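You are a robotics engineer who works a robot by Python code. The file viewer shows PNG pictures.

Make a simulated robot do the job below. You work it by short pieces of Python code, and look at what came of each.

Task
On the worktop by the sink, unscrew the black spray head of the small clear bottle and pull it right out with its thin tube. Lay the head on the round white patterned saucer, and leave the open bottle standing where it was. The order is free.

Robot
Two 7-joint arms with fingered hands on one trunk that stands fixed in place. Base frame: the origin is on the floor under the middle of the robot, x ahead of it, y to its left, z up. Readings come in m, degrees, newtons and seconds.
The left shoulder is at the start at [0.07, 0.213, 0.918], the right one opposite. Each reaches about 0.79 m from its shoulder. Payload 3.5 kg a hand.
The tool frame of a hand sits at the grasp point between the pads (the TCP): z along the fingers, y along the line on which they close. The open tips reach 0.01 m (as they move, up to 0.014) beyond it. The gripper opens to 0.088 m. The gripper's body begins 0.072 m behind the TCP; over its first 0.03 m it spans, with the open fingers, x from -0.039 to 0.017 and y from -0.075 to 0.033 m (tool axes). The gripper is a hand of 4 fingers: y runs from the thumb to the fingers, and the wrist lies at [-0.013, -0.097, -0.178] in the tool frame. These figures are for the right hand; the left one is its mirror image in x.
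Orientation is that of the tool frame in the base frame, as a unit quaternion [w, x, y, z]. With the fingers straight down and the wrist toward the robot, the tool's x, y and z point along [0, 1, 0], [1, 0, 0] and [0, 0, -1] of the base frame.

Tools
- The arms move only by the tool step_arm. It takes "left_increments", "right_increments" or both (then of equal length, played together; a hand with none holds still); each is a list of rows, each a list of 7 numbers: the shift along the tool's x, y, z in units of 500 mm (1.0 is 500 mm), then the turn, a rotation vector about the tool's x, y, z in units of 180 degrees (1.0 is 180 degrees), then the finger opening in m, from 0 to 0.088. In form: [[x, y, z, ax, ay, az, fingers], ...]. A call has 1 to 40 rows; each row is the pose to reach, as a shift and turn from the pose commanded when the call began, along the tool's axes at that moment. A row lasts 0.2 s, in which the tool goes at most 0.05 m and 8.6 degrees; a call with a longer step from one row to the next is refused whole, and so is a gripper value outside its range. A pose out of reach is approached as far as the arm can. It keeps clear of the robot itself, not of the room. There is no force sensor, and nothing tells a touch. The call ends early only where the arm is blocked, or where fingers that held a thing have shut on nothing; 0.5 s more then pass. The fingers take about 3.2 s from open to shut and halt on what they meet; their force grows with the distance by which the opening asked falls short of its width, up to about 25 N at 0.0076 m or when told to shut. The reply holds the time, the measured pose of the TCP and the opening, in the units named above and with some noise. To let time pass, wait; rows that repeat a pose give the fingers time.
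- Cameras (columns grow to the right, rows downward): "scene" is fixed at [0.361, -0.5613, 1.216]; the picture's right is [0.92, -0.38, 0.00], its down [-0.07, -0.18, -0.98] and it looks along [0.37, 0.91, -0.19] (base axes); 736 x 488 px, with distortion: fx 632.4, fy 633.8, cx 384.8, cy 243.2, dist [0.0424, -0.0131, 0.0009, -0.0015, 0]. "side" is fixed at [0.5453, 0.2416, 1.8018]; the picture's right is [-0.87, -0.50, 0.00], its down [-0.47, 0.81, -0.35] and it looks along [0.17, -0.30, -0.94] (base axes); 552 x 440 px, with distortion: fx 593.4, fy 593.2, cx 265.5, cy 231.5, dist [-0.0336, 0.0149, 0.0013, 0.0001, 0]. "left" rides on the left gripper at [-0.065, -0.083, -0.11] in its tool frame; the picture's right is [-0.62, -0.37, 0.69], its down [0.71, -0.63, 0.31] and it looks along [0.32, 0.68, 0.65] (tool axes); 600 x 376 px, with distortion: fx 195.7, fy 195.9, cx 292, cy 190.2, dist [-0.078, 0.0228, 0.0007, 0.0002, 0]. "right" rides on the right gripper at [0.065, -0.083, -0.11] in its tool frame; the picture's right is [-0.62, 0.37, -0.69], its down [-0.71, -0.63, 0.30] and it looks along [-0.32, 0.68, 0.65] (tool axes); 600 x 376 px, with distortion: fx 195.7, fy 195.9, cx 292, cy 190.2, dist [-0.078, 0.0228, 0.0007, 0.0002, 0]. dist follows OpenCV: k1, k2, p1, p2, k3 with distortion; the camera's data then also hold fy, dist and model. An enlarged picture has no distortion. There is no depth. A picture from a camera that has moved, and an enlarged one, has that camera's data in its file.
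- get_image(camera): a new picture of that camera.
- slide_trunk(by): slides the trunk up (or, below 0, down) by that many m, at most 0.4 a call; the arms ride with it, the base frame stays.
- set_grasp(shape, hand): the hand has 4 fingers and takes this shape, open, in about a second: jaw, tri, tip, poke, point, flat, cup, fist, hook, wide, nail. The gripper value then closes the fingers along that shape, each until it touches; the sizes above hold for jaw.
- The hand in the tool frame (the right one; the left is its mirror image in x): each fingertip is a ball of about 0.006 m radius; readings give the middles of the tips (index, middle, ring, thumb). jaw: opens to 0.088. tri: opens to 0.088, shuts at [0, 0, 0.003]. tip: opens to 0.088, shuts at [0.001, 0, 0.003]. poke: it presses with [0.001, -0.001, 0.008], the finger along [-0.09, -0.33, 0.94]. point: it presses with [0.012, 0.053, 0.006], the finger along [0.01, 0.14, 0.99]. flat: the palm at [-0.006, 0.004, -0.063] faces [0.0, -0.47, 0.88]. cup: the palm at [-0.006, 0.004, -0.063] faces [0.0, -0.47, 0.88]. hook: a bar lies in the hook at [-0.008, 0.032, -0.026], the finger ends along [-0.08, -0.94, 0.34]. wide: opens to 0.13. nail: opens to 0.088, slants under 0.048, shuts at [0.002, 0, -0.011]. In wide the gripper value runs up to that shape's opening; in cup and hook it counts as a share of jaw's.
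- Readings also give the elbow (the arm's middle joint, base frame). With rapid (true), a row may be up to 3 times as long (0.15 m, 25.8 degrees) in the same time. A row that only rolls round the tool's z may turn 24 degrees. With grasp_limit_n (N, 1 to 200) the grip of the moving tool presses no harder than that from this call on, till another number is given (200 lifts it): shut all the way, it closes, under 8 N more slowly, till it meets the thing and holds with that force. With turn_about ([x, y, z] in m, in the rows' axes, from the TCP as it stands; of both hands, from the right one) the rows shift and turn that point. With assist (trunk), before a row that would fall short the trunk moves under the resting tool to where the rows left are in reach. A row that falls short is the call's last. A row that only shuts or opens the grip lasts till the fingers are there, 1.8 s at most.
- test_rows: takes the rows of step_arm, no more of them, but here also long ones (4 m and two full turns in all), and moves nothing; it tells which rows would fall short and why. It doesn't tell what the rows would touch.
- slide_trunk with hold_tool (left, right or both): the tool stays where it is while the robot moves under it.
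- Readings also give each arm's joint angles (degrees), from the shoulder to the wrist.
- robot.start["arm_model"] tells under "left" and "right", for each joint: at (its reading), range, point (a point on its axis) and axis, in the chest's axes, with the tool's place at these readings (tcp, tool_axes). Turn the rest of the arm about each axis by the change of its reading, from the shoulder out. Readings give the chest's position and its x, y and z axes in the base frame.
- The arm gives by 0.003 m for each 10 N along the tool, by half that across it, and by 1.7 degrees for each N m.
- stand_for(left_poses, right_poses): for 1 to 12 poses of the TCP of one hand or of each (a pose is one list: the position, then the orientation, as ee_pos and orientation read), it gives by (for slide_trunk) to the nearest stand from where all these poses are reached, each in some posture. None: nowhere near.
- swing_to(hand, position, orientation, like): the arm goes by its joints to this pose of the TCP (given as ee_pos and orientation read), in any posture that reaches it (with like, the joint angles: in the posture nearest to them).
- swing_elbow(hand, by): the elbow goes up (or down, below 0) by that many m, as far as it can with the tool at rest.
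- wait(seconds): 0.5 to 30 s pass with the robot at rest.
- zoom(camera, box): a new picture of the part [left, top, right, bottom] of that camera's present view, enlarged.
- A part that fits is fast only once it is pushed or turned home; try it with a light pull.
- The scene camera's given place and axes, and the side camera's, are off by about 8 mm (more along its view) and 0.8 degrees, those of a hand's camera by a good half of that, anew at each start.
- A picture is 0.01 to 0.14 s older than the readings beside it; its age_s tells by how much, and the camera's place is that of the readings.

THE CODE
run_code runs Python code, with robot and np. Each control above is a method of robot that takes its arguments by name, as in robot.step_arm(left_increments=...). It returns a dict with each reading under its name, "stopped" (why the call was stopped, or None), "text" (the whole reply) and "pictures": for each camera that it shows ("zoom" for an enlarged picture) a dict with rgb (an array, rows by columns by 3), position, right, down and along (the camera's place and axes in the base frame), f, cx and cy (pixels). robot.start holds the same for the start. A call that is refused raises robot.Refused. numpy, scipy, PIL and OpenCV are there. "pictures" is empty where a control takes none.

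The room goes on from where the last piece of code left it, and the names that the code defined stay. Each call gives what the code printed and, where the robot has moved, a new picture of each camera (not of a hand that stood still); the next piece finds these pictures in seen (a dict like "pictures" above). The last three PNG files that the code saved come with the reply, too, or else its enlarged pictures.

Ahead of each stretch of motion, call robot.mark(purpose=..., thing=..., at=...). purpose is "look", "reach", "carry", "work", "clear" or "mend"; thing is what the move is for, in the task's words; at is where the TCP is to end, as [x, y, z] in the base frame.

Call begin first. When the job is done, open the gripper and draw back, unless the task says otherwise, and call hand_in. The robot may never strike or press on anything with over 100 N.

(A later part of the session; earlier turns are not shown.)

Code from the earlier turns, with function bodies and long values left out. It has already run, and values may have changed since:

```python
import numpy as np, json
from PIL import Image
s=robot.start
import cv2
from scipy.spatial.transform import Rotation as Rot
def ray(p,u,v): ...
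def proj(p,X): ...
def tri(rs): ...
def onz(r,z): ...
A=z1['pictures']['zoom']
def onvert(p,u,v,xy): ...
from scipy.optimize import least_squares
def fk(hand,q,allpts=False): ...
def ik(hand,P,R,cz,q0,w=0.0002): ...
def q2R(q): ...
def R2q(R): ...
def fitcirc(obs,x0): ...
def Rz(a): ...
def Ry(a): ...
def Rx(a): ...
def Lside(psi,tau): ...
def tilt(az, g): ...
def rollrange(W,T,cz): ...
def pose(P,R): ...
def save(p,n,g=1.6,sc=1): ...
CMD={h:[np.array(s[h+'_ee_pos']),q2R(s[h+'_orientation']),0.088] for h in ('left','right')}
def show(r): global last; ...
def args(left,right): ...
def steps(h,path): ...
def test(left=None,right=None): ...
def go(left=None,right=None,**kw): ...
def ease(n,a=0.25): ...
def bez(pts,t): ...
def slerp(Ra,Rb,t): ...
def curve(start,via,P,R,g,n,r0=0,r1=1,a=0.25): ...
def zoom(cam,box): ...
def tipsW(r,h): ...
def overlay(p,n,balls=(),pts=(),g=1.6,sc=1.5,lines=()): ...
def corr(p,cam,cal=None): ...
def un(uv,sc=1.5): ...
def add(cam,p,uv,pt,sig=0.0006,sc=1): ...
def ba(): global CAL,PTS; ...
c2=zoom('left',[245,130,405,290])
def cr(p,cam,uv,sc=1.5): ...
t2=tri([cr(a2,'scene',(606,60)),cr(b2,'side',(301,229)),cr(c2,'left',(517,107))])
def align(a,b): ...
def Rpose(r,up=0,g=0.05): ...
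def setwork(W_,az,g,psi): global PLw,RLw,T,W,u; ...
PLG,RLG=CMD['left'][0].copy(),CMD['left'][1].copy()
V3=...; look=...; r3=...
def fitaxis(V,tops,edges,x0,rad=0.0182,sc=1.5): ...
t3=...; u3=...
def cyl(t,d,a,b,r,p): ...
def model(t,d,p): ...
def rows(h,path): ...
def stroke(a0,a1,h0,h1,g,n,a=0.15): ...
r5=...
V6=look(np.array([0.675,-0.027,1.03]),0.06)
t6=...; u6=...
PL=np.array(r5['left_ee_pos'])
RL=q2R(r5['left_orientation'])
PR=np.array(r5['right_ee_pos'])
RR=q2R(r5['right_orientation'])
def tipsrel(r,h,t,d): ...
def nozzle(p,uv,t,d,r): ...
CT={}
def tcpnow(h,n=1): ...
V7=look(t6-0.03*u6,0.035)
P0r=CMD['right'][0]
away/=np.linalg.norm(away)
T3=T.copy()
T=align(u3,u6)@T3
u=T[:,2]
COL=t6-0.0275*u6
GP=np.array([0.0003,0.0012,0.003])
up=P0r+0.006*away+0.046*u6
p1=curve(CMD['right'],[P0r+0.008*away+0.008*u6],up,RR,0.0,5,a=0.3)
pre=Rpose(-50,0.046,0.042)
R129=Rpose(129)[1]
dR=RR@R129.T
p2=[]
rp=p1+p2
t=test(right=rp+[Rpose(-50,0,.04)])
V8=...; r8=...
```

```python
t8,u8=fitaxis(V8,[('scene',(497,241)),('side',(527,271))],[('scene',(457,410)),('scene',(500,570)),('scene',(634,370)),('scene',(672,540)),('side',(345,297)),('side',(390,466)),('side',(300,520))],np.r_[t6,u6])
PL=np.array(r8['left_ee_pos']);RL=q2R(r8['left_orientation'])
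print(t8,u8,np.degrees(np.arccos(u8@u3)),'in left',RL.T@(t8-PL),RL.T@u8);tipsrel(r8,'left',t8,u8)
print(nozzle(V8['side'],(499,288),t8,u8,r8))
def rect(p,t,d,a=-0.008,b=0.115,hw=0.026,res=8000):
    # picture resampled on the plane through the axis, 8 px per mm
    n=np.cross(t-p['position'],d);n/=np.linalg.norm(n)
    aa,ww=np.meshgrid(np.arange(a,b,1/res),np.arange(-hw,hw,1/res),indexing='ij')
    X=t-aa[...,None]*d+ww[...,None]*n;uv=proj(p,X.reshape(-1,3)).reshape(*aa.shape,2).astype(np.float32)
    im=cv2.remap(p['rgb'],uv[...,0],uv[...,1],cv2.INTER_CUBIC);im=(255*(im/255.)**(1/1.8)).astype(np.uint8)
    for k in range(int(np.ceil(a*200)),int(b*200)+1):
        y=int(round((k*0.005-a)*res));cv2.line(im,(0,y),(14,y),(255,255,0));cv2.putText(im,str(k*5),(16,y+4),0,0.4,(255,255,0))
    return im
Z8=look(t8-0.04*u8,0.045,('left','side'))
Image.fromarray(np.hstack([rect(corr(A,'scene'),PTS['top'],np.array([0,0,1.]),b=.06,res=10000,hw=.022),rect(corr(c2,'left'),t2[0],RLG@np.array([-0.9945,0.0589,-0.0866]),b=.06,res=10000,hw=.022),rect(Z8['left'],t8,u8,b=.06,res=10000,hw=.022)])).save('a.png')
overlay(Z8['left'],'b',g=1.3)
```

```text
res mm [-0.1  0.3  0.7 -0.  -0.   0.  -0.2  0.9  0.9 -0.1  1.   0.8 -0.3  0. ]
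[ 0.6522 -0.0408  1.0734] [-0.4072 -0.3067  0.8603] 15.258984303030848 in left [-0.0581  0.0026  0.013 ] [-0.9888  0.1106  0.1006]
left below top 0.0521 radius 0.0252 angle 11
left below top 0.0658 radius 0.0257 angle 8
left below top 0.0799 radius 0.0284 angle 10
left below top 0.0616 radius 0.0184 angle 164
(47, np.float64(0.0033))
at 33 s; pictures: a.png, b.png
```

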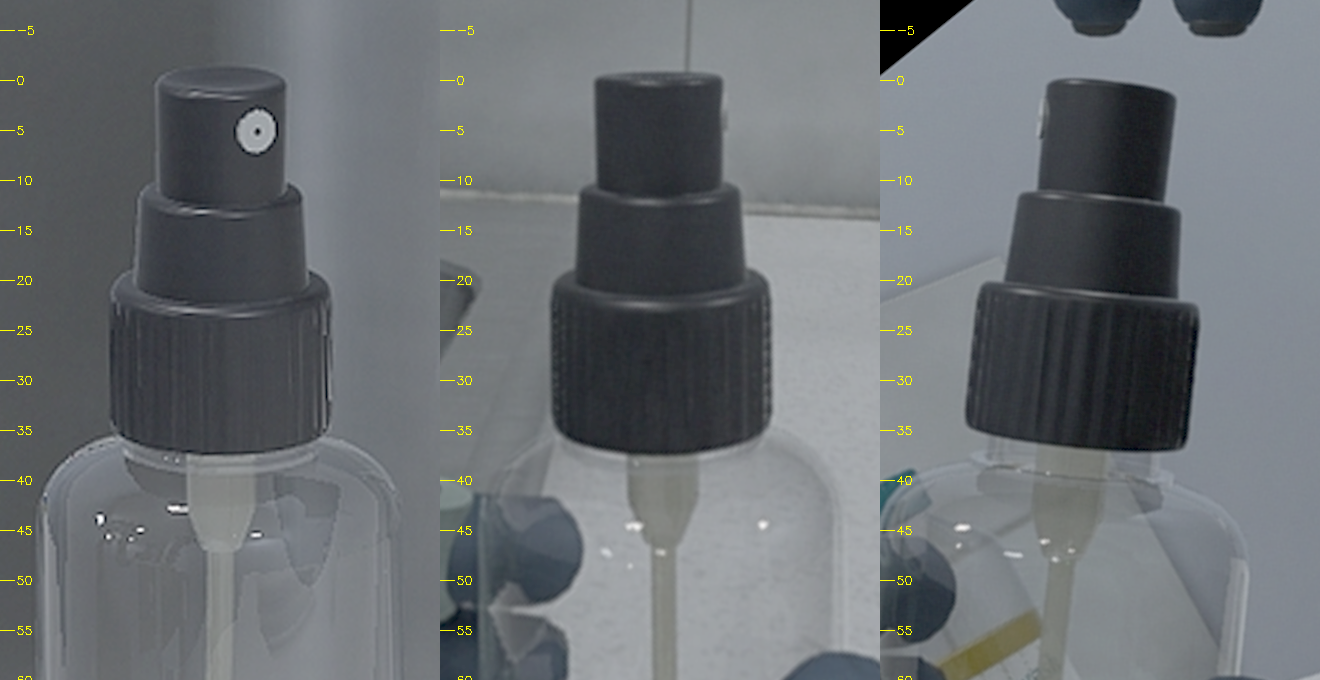

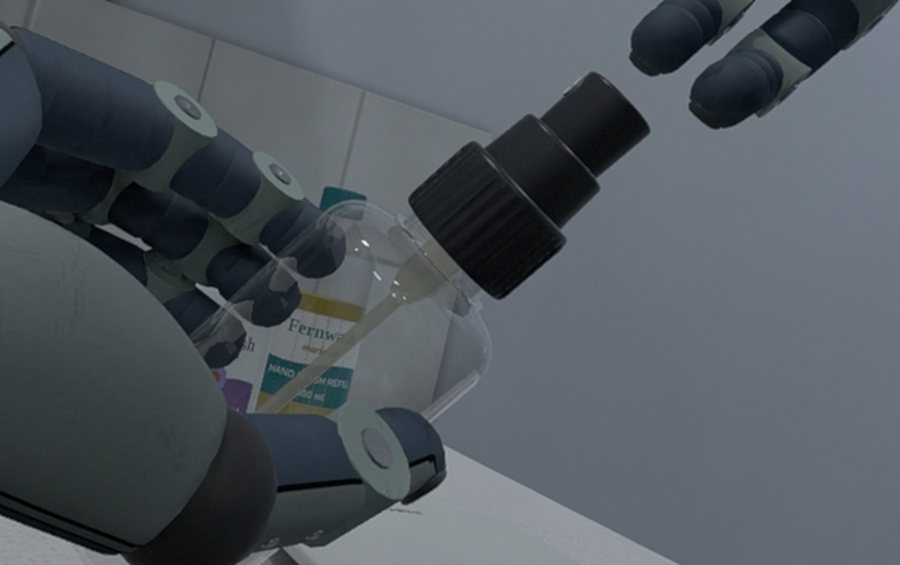

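```python
def fit2(obs,x0,edges=()):
    def f(x):
        t=x[:3];d=x[3:6]/np.linalg.norm(x[3:6]);e=[]
        for p,uv,dep,w in obs:
            o,r_=ray(p,*un(uv));e+=list(w*np.cross(t-dep*d-o,r_))
        for p,uv,rad in edges:
            o,r_=ray(p,*un(uv));n=np.cross(r_,d);n/=np.linalg.norm(n);e.append(0.6*(abs((t-o)@n)-rad))
        e.append(np.linalg.norm(x[3:6])-1);return np.array(e)
    r=least_squares(f,x0);print('res mm',(r.fun*1000).round(1));return r.x[:3],r.x[3:6]/np.linalg.norm(r.x[3:6])
t8,u8=fit2([(V8['scene'],(497,241),0,1),(V8['side'],(527,271),0,1),(Z8['left'],(621.5,99.5),0,1),(Z8['left'],(452,250),0.0346,1),(V8['scene'],(592,558),0.107,1)],np.r_[t8,u8],[(V8['side'],(345,297),.0182),(V8['side'],(390,466),.0182),(V8['side'],(300,520),.0182),(Z8['left'],(470,391),.0182)])
print(t8,u8,np.degrees(np.arccos(u8@u3)),'in left',RL.T@(t8-PL),RL.T@u8);tipsrel(r8,'left',t8,u8)
def rect4(V,t,d,n='a',**k):
    ims=[]
    for c in V:
        im=rect(V[c],t,d,res=7000,hw=0.024,**k);w=im.shape[1]//2
        for y in range(0,im.shape[0],14):
            for dx in (0,-127,127): cv2.line(im,(w+dx,y),(w+dx,y+3),(0,255,0))
        ims.append(im)
    Image.fromarray(np.hstack(ims)).save(n+'.png')
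rect4(V8,t8,u8)
```

```text
res mm [ 0.8 -0.3  0.5 -0.1 -0.5  0.2  0.2  0.2 -0.1  0.5  0.8 -0.1  0.4 -0.3
 -0.1  0.4  0.5  0.   0.7  0. ]
[ 0.6518 -0.0411  1.0724] [-0.4426 -0.399   0.8031] 18.61412830455453 in left [-0.0576  0.0017  0.0133] [-0.9829  0.0304  0.1816]
left below top 0.0537 radius 0.0214 angle 2
left below top 0.0672 radius 0.0211 angle -5
left below top 0.0815 radius 0.0224 angle -4
left below top 0.0597 radius 0.0217 angle 179
at 33 s; pictures: a.png
```

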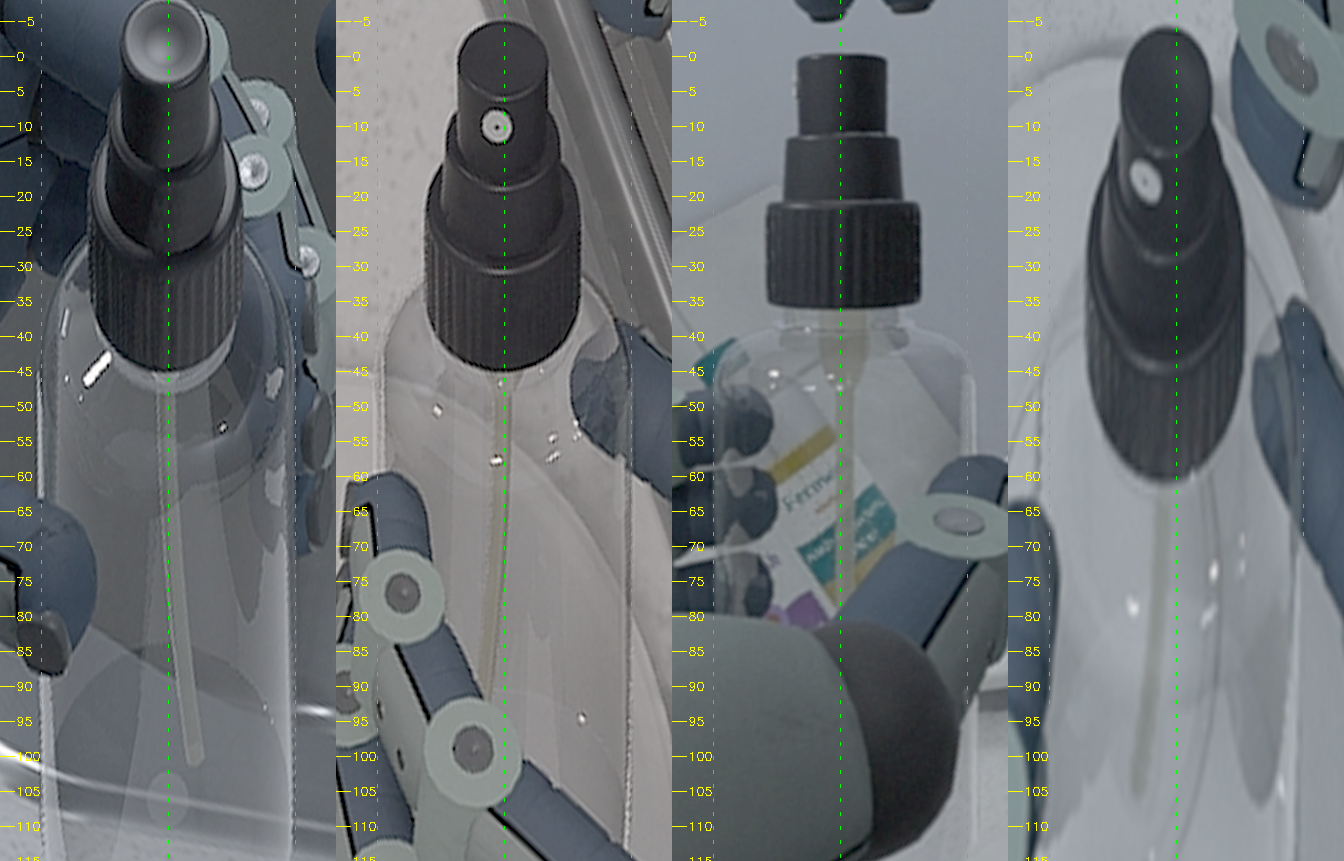

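```python
biasR=np.array([-0.0018,-0.0005,0.0012])
T=align(u,u8)@T;u=T[:,2];COL=t8-0.0282*u8;W=COL-biasR
pg=Rpose(-50,0,0.034)
rp=curve(CMD['right'],[pg[0]+0.035*u],pg[0],pg[1],pg[2],6,r1=0.7)+[Rpose(-50,0,0.030),Rpose(-50,0,0.0)]
piv=t8-0.061*u8
uLt=np.array([-0.996,0.02,-0.087]);ut=RL@(uLt/np.linalg.norm(uLt));dR=align(u8,ut)
pv=[]
for t_ in ease(6,0.3):
    Q=slerp(np.eye(3),dR,t_);R=Q@pg[1];pv.append((piv+Q@(COL-piv)-biasR-R@GP,R,0.0))
robot.mark(purpose='mend',thing='black spray head',at=pv[-1][0].tolist())
t=test(right=rp+pv)
if t['text'].startswith('every'):
    r9=go(right=rp,grasp_limit_n=12)
    V9=look(t8-0.04*u8,0.075);rect4(V9,t8,u8,'a')
    if r9['stopped'] is None and 0.013<r9['right_gripper_width']<0.023:
        r10=go(right=pv)
        T=dR@T;u=T[:,2];COL=piv+dR@(COL-piv);W=COL-biasR;t10=COL+0.0282*u;u10=u.copy()
        V10=look(t10-0.04*u,0.075);rect4(V10,t10,u10,'b')
```

```text
right 14 rows, max step (np.float64(0.0128), np.float64(3.68))
every row is in reach
right fingertips at the last pose, as now bent (base frame): [[0.681, -0.037, 1.059], [0.671, -0.046, 1.051], [0.617, -0.035, 1.078], [0.646, 0.002, 1.043]]
t 36.3 stopped None chest [0.0042, -0.0004, 1.1381]
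left [ 0.677  -0.0149  1.0257] err mm [-2.  -0.7  1. ] deg [ 0.1  0.4 -0.1] w 0.0258 q [87.8, 15.1, 39.7, 60.3, -59.2, 18.7, -15.5] elb [0.3585, 0.2726, 1.1058]
   tips [[-0.0044, 0.0214, 0.0027], [0.0089, 0.0212, 0.003], [0.0234, 0.0216, -0.0003], [0.0003, -0.0218, 0.0021]]
right [ 0.6627 -0.0283  1.0505] err mm [-1.   1.6 -0.3] deg [-0.1  0.1 -0. ] w 0.0158 q [136.9, -10.7, 29.3, 82.9, 36.7, -2.8, 62.3] elb [0.2822, -0.1447, 1.3304]
   tips [[0.008, 0.0133, 0.0041], [-0.0081, 0.0131, 0.0024], [-0.0209, -0.0065, -0.0497], [-0.0002, -0.0156, 0.0019]]
t 38.5 stopped None chest [0.0043, 0.0025, 1.1383]
left [ 0.6786 -0.0121  1.026 ] err mm [-0.4  2.1  1.3] deg [0.  0.  0.1] w 0.0258 q [87.7, 15.2, 39.7, 60.1, -59.4, 18.6, -15.4] elb [0.3585, 0.2726, 1.1058]
   tips [[-0.0044, 0.0214, 0.0027], [0.0089, 0.0212, 0.003], [0.0234, 0.0216, -0.0003], [-0.0003, -0.0215, 0.0017]]
right [ 0.6591 -0.0205  1.0532] err mm [-1.3  0.3  1.7] deg [-0.2  0.3  0.1] w 0.0146 q [124.7, -14.0, 48.1, 67.8, 70.3, 7.6, 50.6] elb [0.3138, -0.1194, 1.2838]
   tips [[0.0072, 0.0141, 0.004], [-0.0081, 0.0131, 0.0024], [-0.0211, -0.0037, -0.055], [0.0, -0.0142, 0.002]]
at 38 s; pictures: scene, right, side, a.png, b.png
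```

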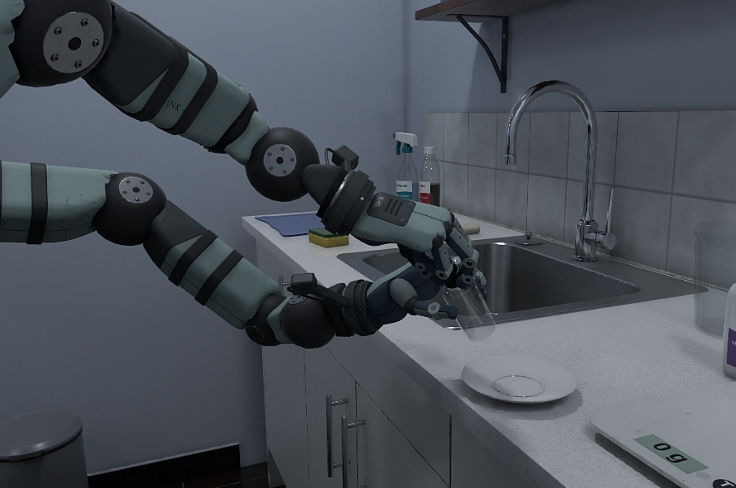

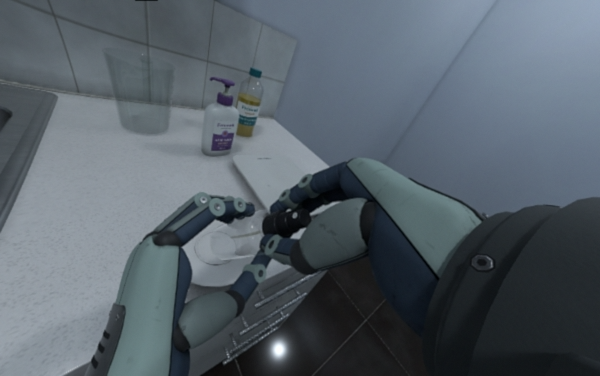

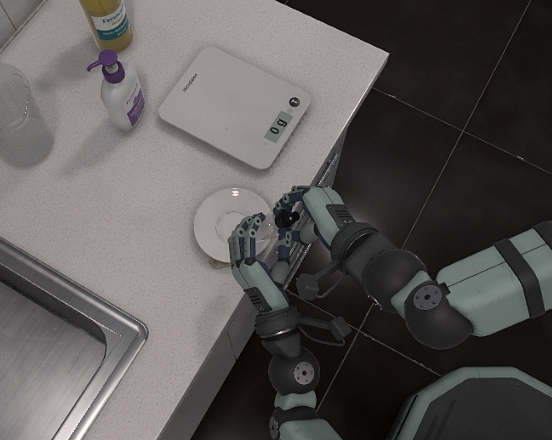

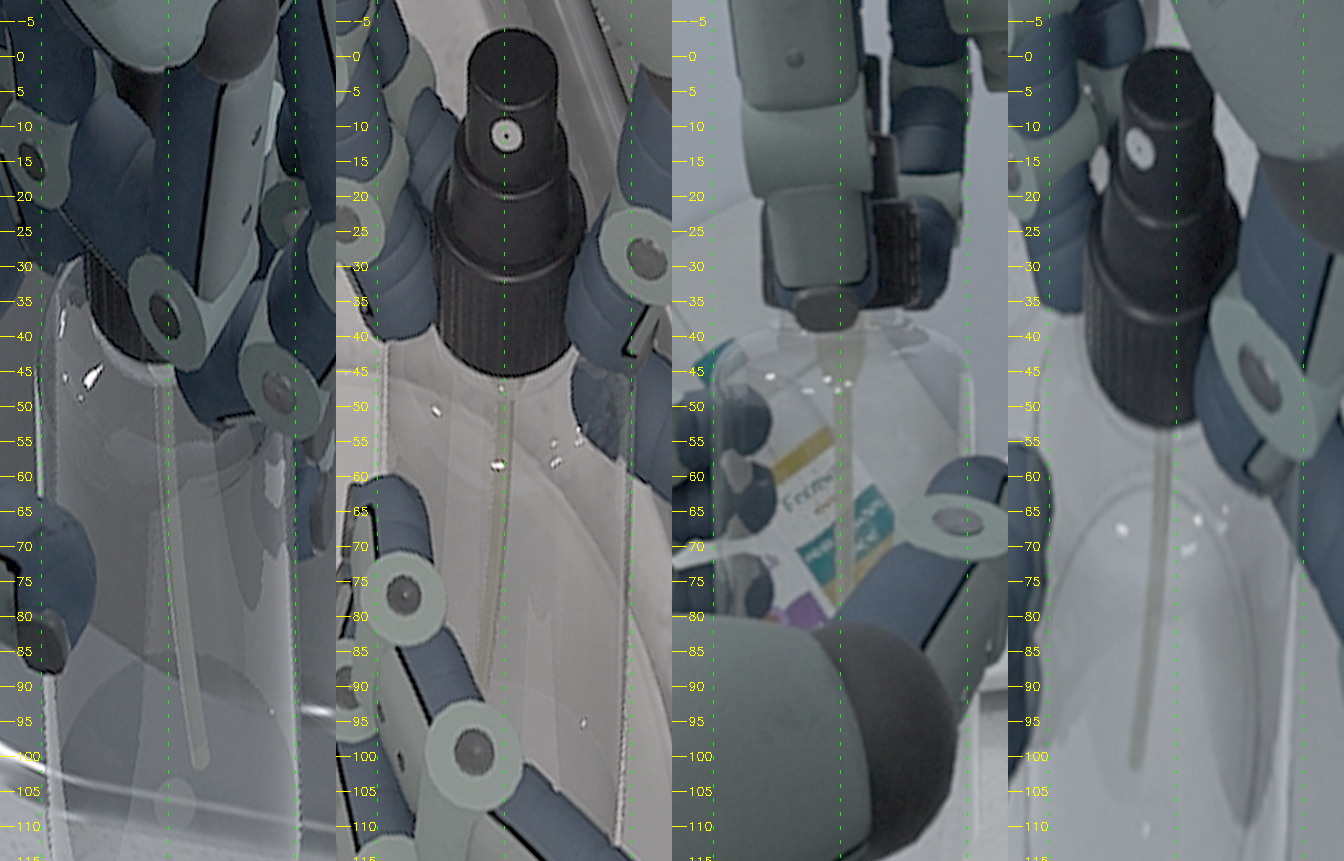

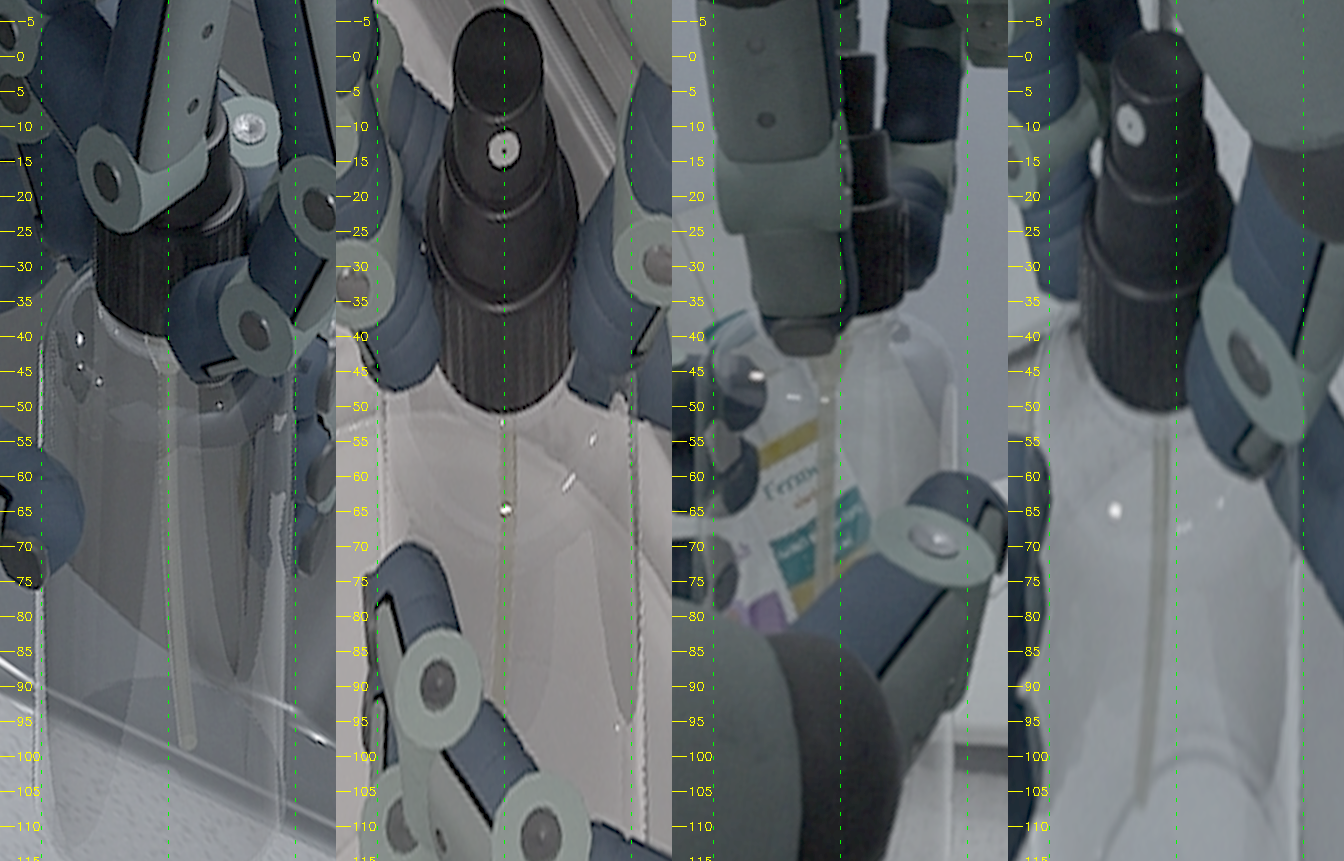

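```python
GP=np.array([0.0003,0.0008,0.003]);W=CMD['right'][0]+CMD['right'][1]@GP
PITCH=0.0032
gz0=zoom('right',[245,180,325,260])
rp=stroke(-50,45,0,PITCH*95/360,0.0,13,0.13)
robot.mark(purpose='work',thing='black spray head',at=rp[-1][0].tolist())
t=test(right=rp+[Rpose(80),Rpose(115)])
if t['text'].startswith('every'):
    r11=go(right=rp)
    V11=look(t10-0.04*u,0.075);rect4(V11,t10,u10,'a')
    gz1=zoom('right',[245,180,325,260]);Image.fromarray((255*(np.hstack([gz0['rgb'],gz1['rgb']])/255)**.5).astype(np.uint8)).save('b.png')
```

```text
right 15 rows, max step (np.float64(0.001), np.float64(35.0))
every row is in reach
right fingertips at the last pose, as now bent (base frame): [[0.651, -0.011, 1.043], [0.663, -0.006, 1.053], [0.648, -0.025, 1.11], [0.667, -0.034, 1.052]]
t 41.6 stopped None chest [0.0037, -0.0002, 1.1381]
left [ 0.6772 -0.0142  1.0256] err mm [-1.8  0.   0.9] deg [0.2 0.1 0.1] w 0.0258 q [87.6, 15.1, 39.6, 60.1, -59.5, 18.6, -15.5] elb [0.3603, 0.2746, 1.1024]
   tips [[-0.0046, 0.0206, 0.0028], [0.0097, 0.0208, 0.0037], [0.0234, 0.0216, -0.0003], [0.0001, -0.0217, 0.0031]]
right [ 0.6591 -0.0239  1.0521] err mm [-1.2 -1.7 -0.1] deg [ 0.  -0.3 -0.1] w 0.0136 q [136.0, 2.3, 14.6, 91.5, -18.7, 16.5, -43.7] elb [0.297, -0.2168, 1.3338]
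   tips [[0.0065, 0.0124, 0.0041], [-0.0068, 0.0128, 0.0023], [-0.0203, -0.0028, -0.0566], [0.0001, -0.0148, 0.0034]]
at 42 s; pictures: scene, right, side, a.png, b.png
```

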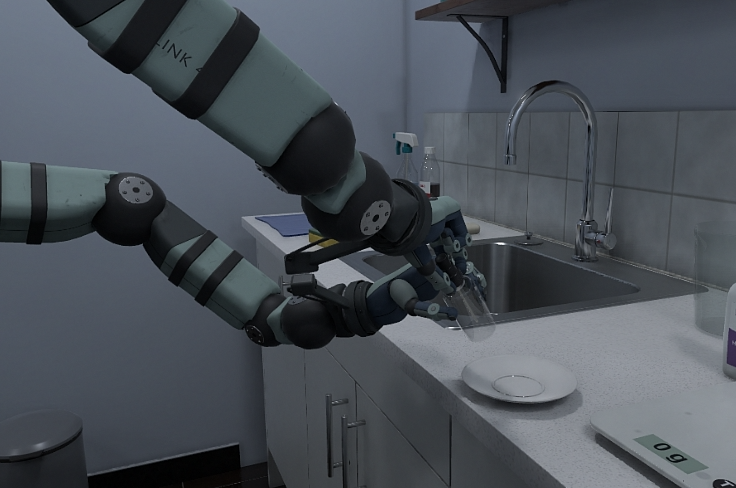

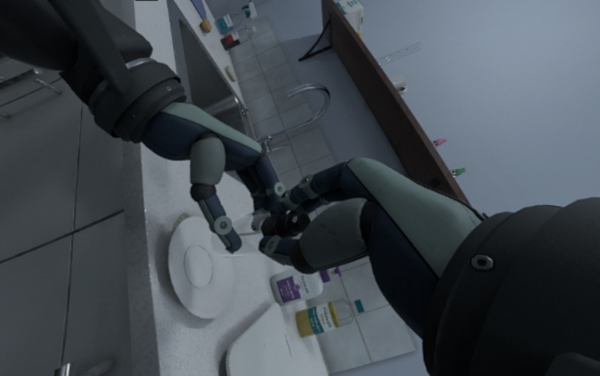

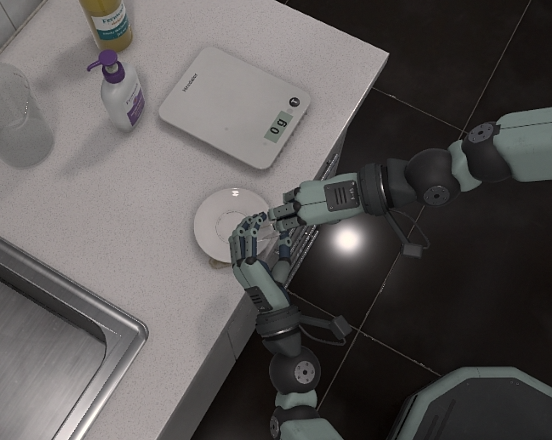

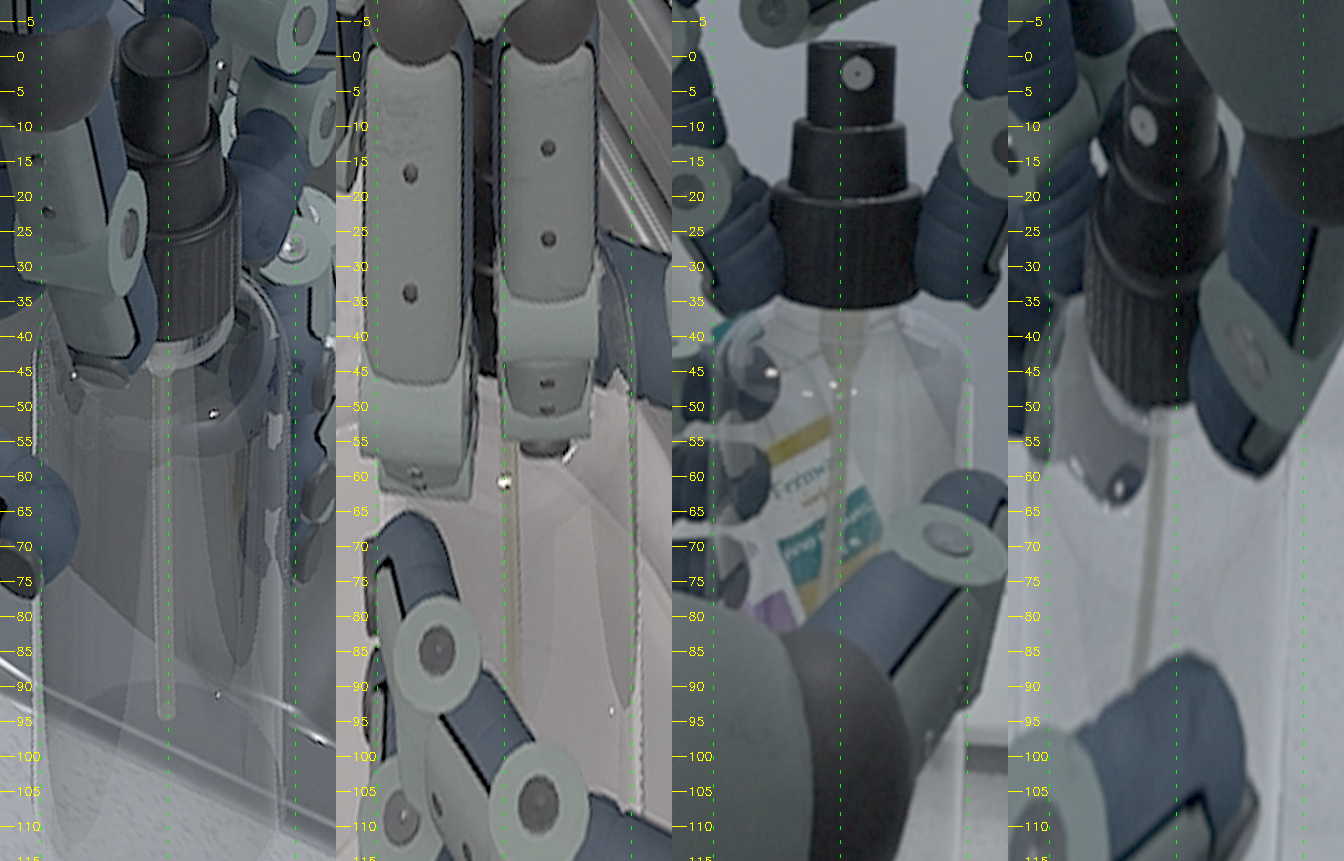

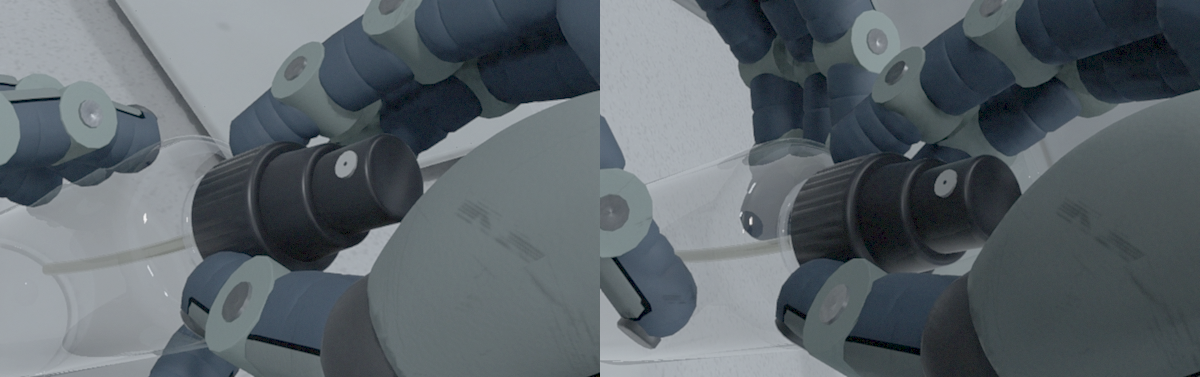

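```python
rp=stroke(45,110,PITCH*95/360,PITCH*160/360,0.0,11,0.25)
t=test(right=rp)
def check(r,h):
    global V,gz0,gz1
    V=look(t10-0.04*u,0.075);rect4(V,t10,u10,'a')
    gz0=gz1;gz1=zoom('right',[245,180,325,260]);gl=zoom('left',[280,145,360,225])
    Image.fromarray((255*(np.vstack([np.hstack([gz0['rgb'],gz1['rgb']]),cv2.resize(gl['rgb'],None,fx=2,fy=2,interpolation=cv2.INTER_CUBIC)])/255)**.55).astype(np.uint8)).save('b.png')
if t['text'].startswith('every'):
    r12=go(right=rp);check(r12,0)
```

```text
right 11 rows, max step (np.float64(0.0001), np.float64(7.88))
every row is in reach
right fingertips at the last pose, as now bent (base frame): [[0.653, -0.012, 1.046], [0.663, -0.007, 1.054], [0.647, -0.027, 1.111], [0.666, -0.035, 1.051]]
t 44.2 stopped None chest [0.005, 0.0003, 1.1379]
left [ 0.6778 -0.0156  1.0258] err mm [-1.2 -1.4  1.1] deg [0.2 0.1 0.1] w 0.0258 q [87.7, 15.1, 39.7, 60.1, -59.4, 18.7, -15.5] elb [0.3573, 0.2731, 1.1026]
   tips [[-0.0042, 0.0207, 0.0034], [0.0097, 0.0208, 0.0037], [0.0239, 0.0215, 0.0008], [0.0001, -0.0217, 0.0031]]
right [ 0.6608 -0.0225  1.053 ] err mm [ 0.1 -0.3 -0.2] deg [ 0.1 -0.2  0.1] w 0.0143 q [120.3, 0.6, 6.8, 48.3, -50.4, -39.1, -75.2] elb [0.3373, -0.2114, 1.263]
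   tips [[0.0061, 0.0126, 0.0045], [-0.008, 0.0118, 0.0032], [-0.0203, -0.0028, -0.0566], [0.0, -0.0162, 0.0032]]
at 44 s; pictures: scene, right, side, a.png, b.png
```

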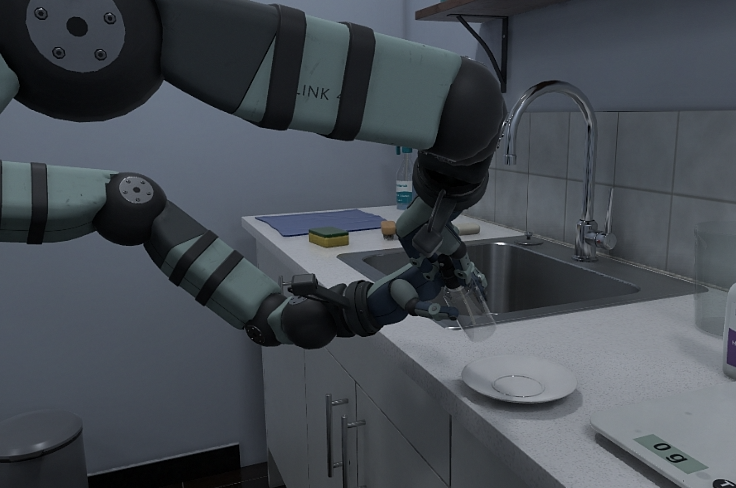

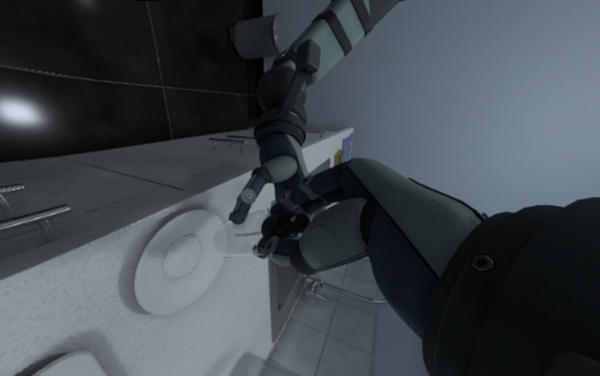

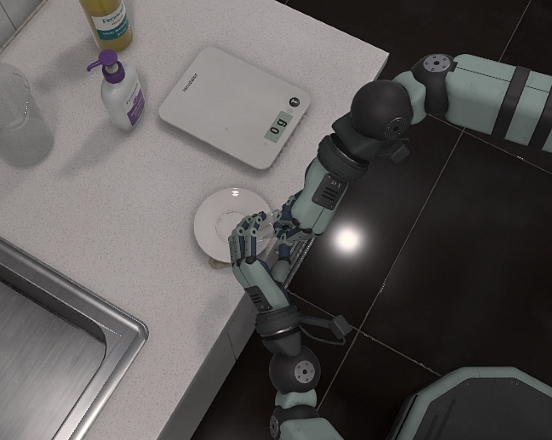

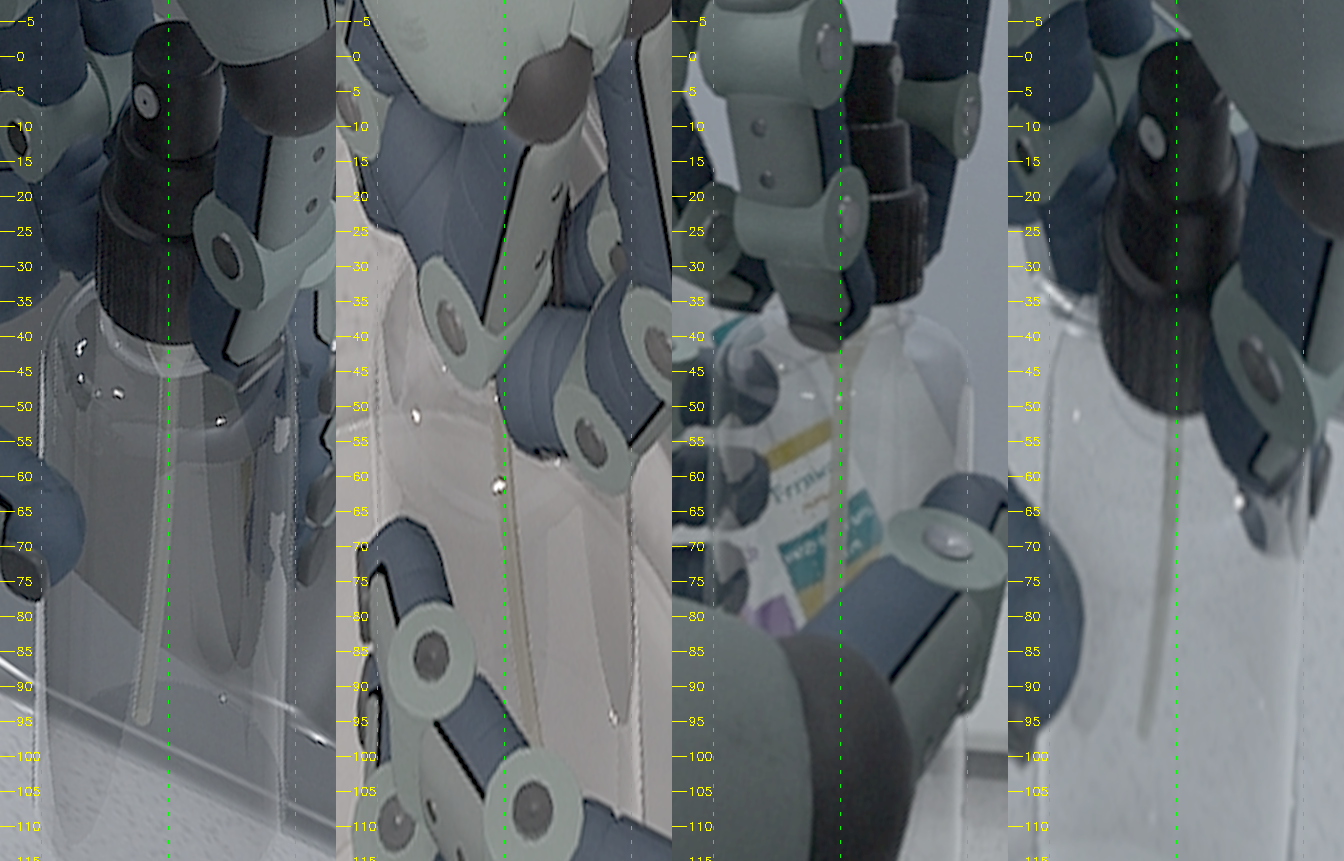

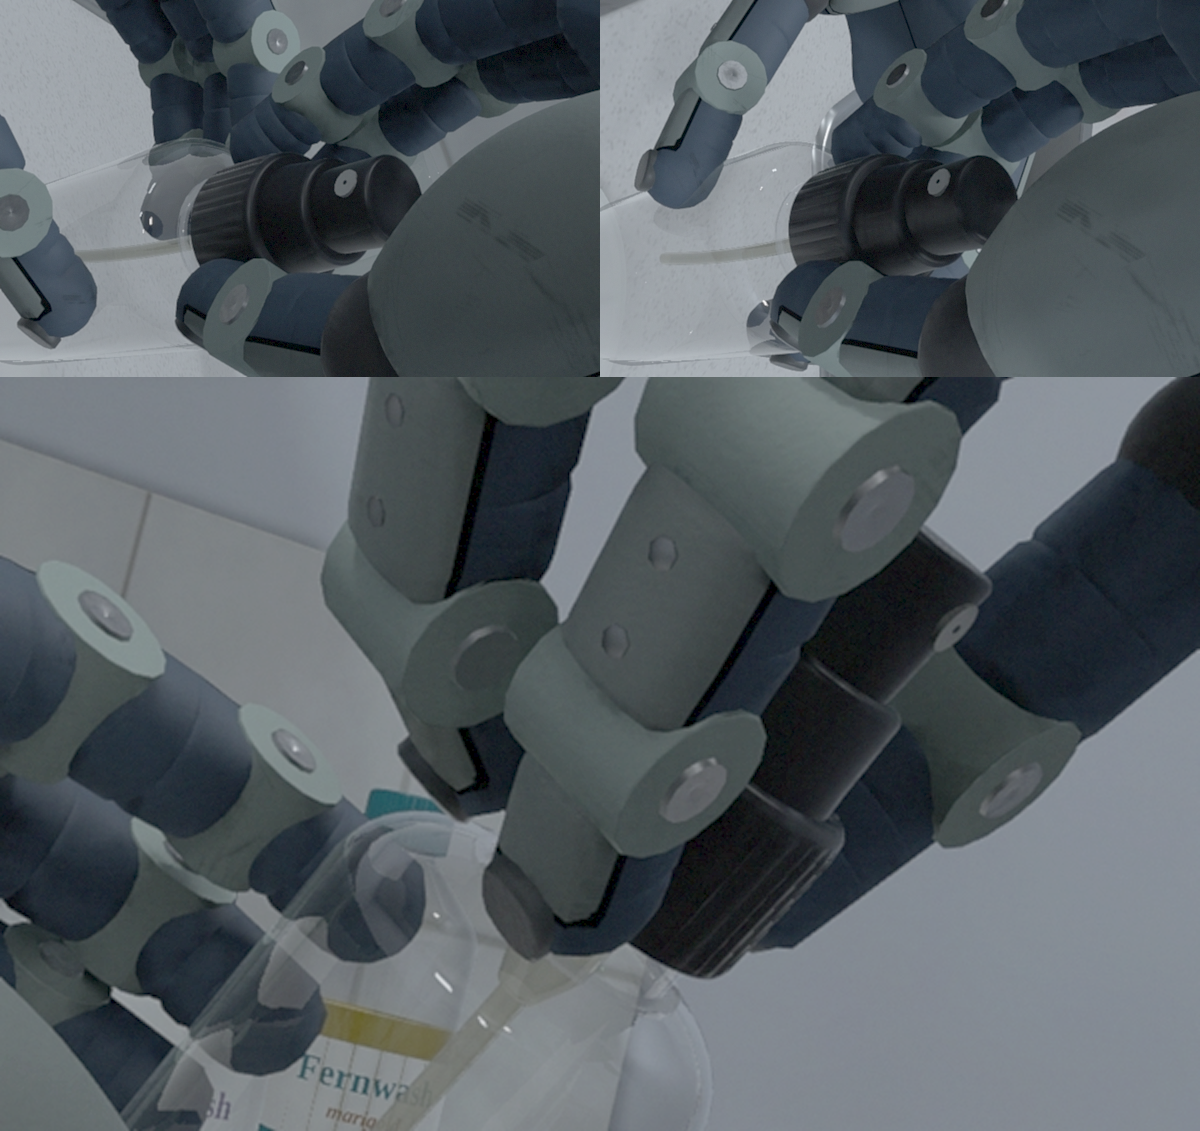

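```python
H=PITCH*160/360
rp=[Rpose(110,H,0.035)]+stroke(110,-50,H,H,0.035,11,0.25)
# pure roll about the tool's z, so keep the TCP where it is
Pk=CMD['right'][0].copy();rp=[(Pk,R,g) for P,R,g in rp]
robot.mark(purpose='reach',thing='black spray head',at=Pk.tolist())
t=test(right=rp)
if t['text'].startswith('every'):
    r13=go(right=rp);check(r13,0)
    overlay(V['side'],'c',np.array(Pk)+np.array(r13['right_fingertips'])@CMD['right'][1].T,[t10])
```

```text
right 12 rows, max step (np.float64(0.0), np.float64(19.39))
every row is in reach
right fingertips at the last pose, as now bent (base frame): [[0.674, -0.027, 1.057], [0.663, -0.035, 1.049], [0.615, -0.04, 1.088], [0.652, -0.009, 1.047]]
t 48.1 stopped None chest [0.0045, 0.0007, 1.1384]
left [ 0.6778 -0.0152  1.0261] err mm [-1.2 -1.   1.4] deg [ 0.2  0.4 -0. ] w 0.0254 q [87.9, 15.1, 39.7, 60.3, -59.1, 18.7, -15.5] elb [0.3573, 0.2731, 1.1026]
   tips [[-0.0042, 0.0207, 0.0034], [0.0092, 0.022, 0.0027], [0.0222, 0.0219, 0.0001], [0.0007, -0.0204, 0.0024]]
right [ 0.6596 -0.0224  1.0536] err mm [-1.1 -0.2  0.4] deg [-0.3  0.1  0.1] w 0.0358 q [124.9, -13.7, 48.4, 68.1, 70.6, 7.7, 50.3] elb [0.3102, -0.1217, 1.2827]
   tips [[0.0069, 0.0241, 0.0035], [-0.0071, 0.0251, 0.003], [-0.0207, -0.0047, -0.047], [0.0001, -0.0241, 0.0022]]
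at 48 s; pictures: scene, right, side, a.png, b.png, c.png
```

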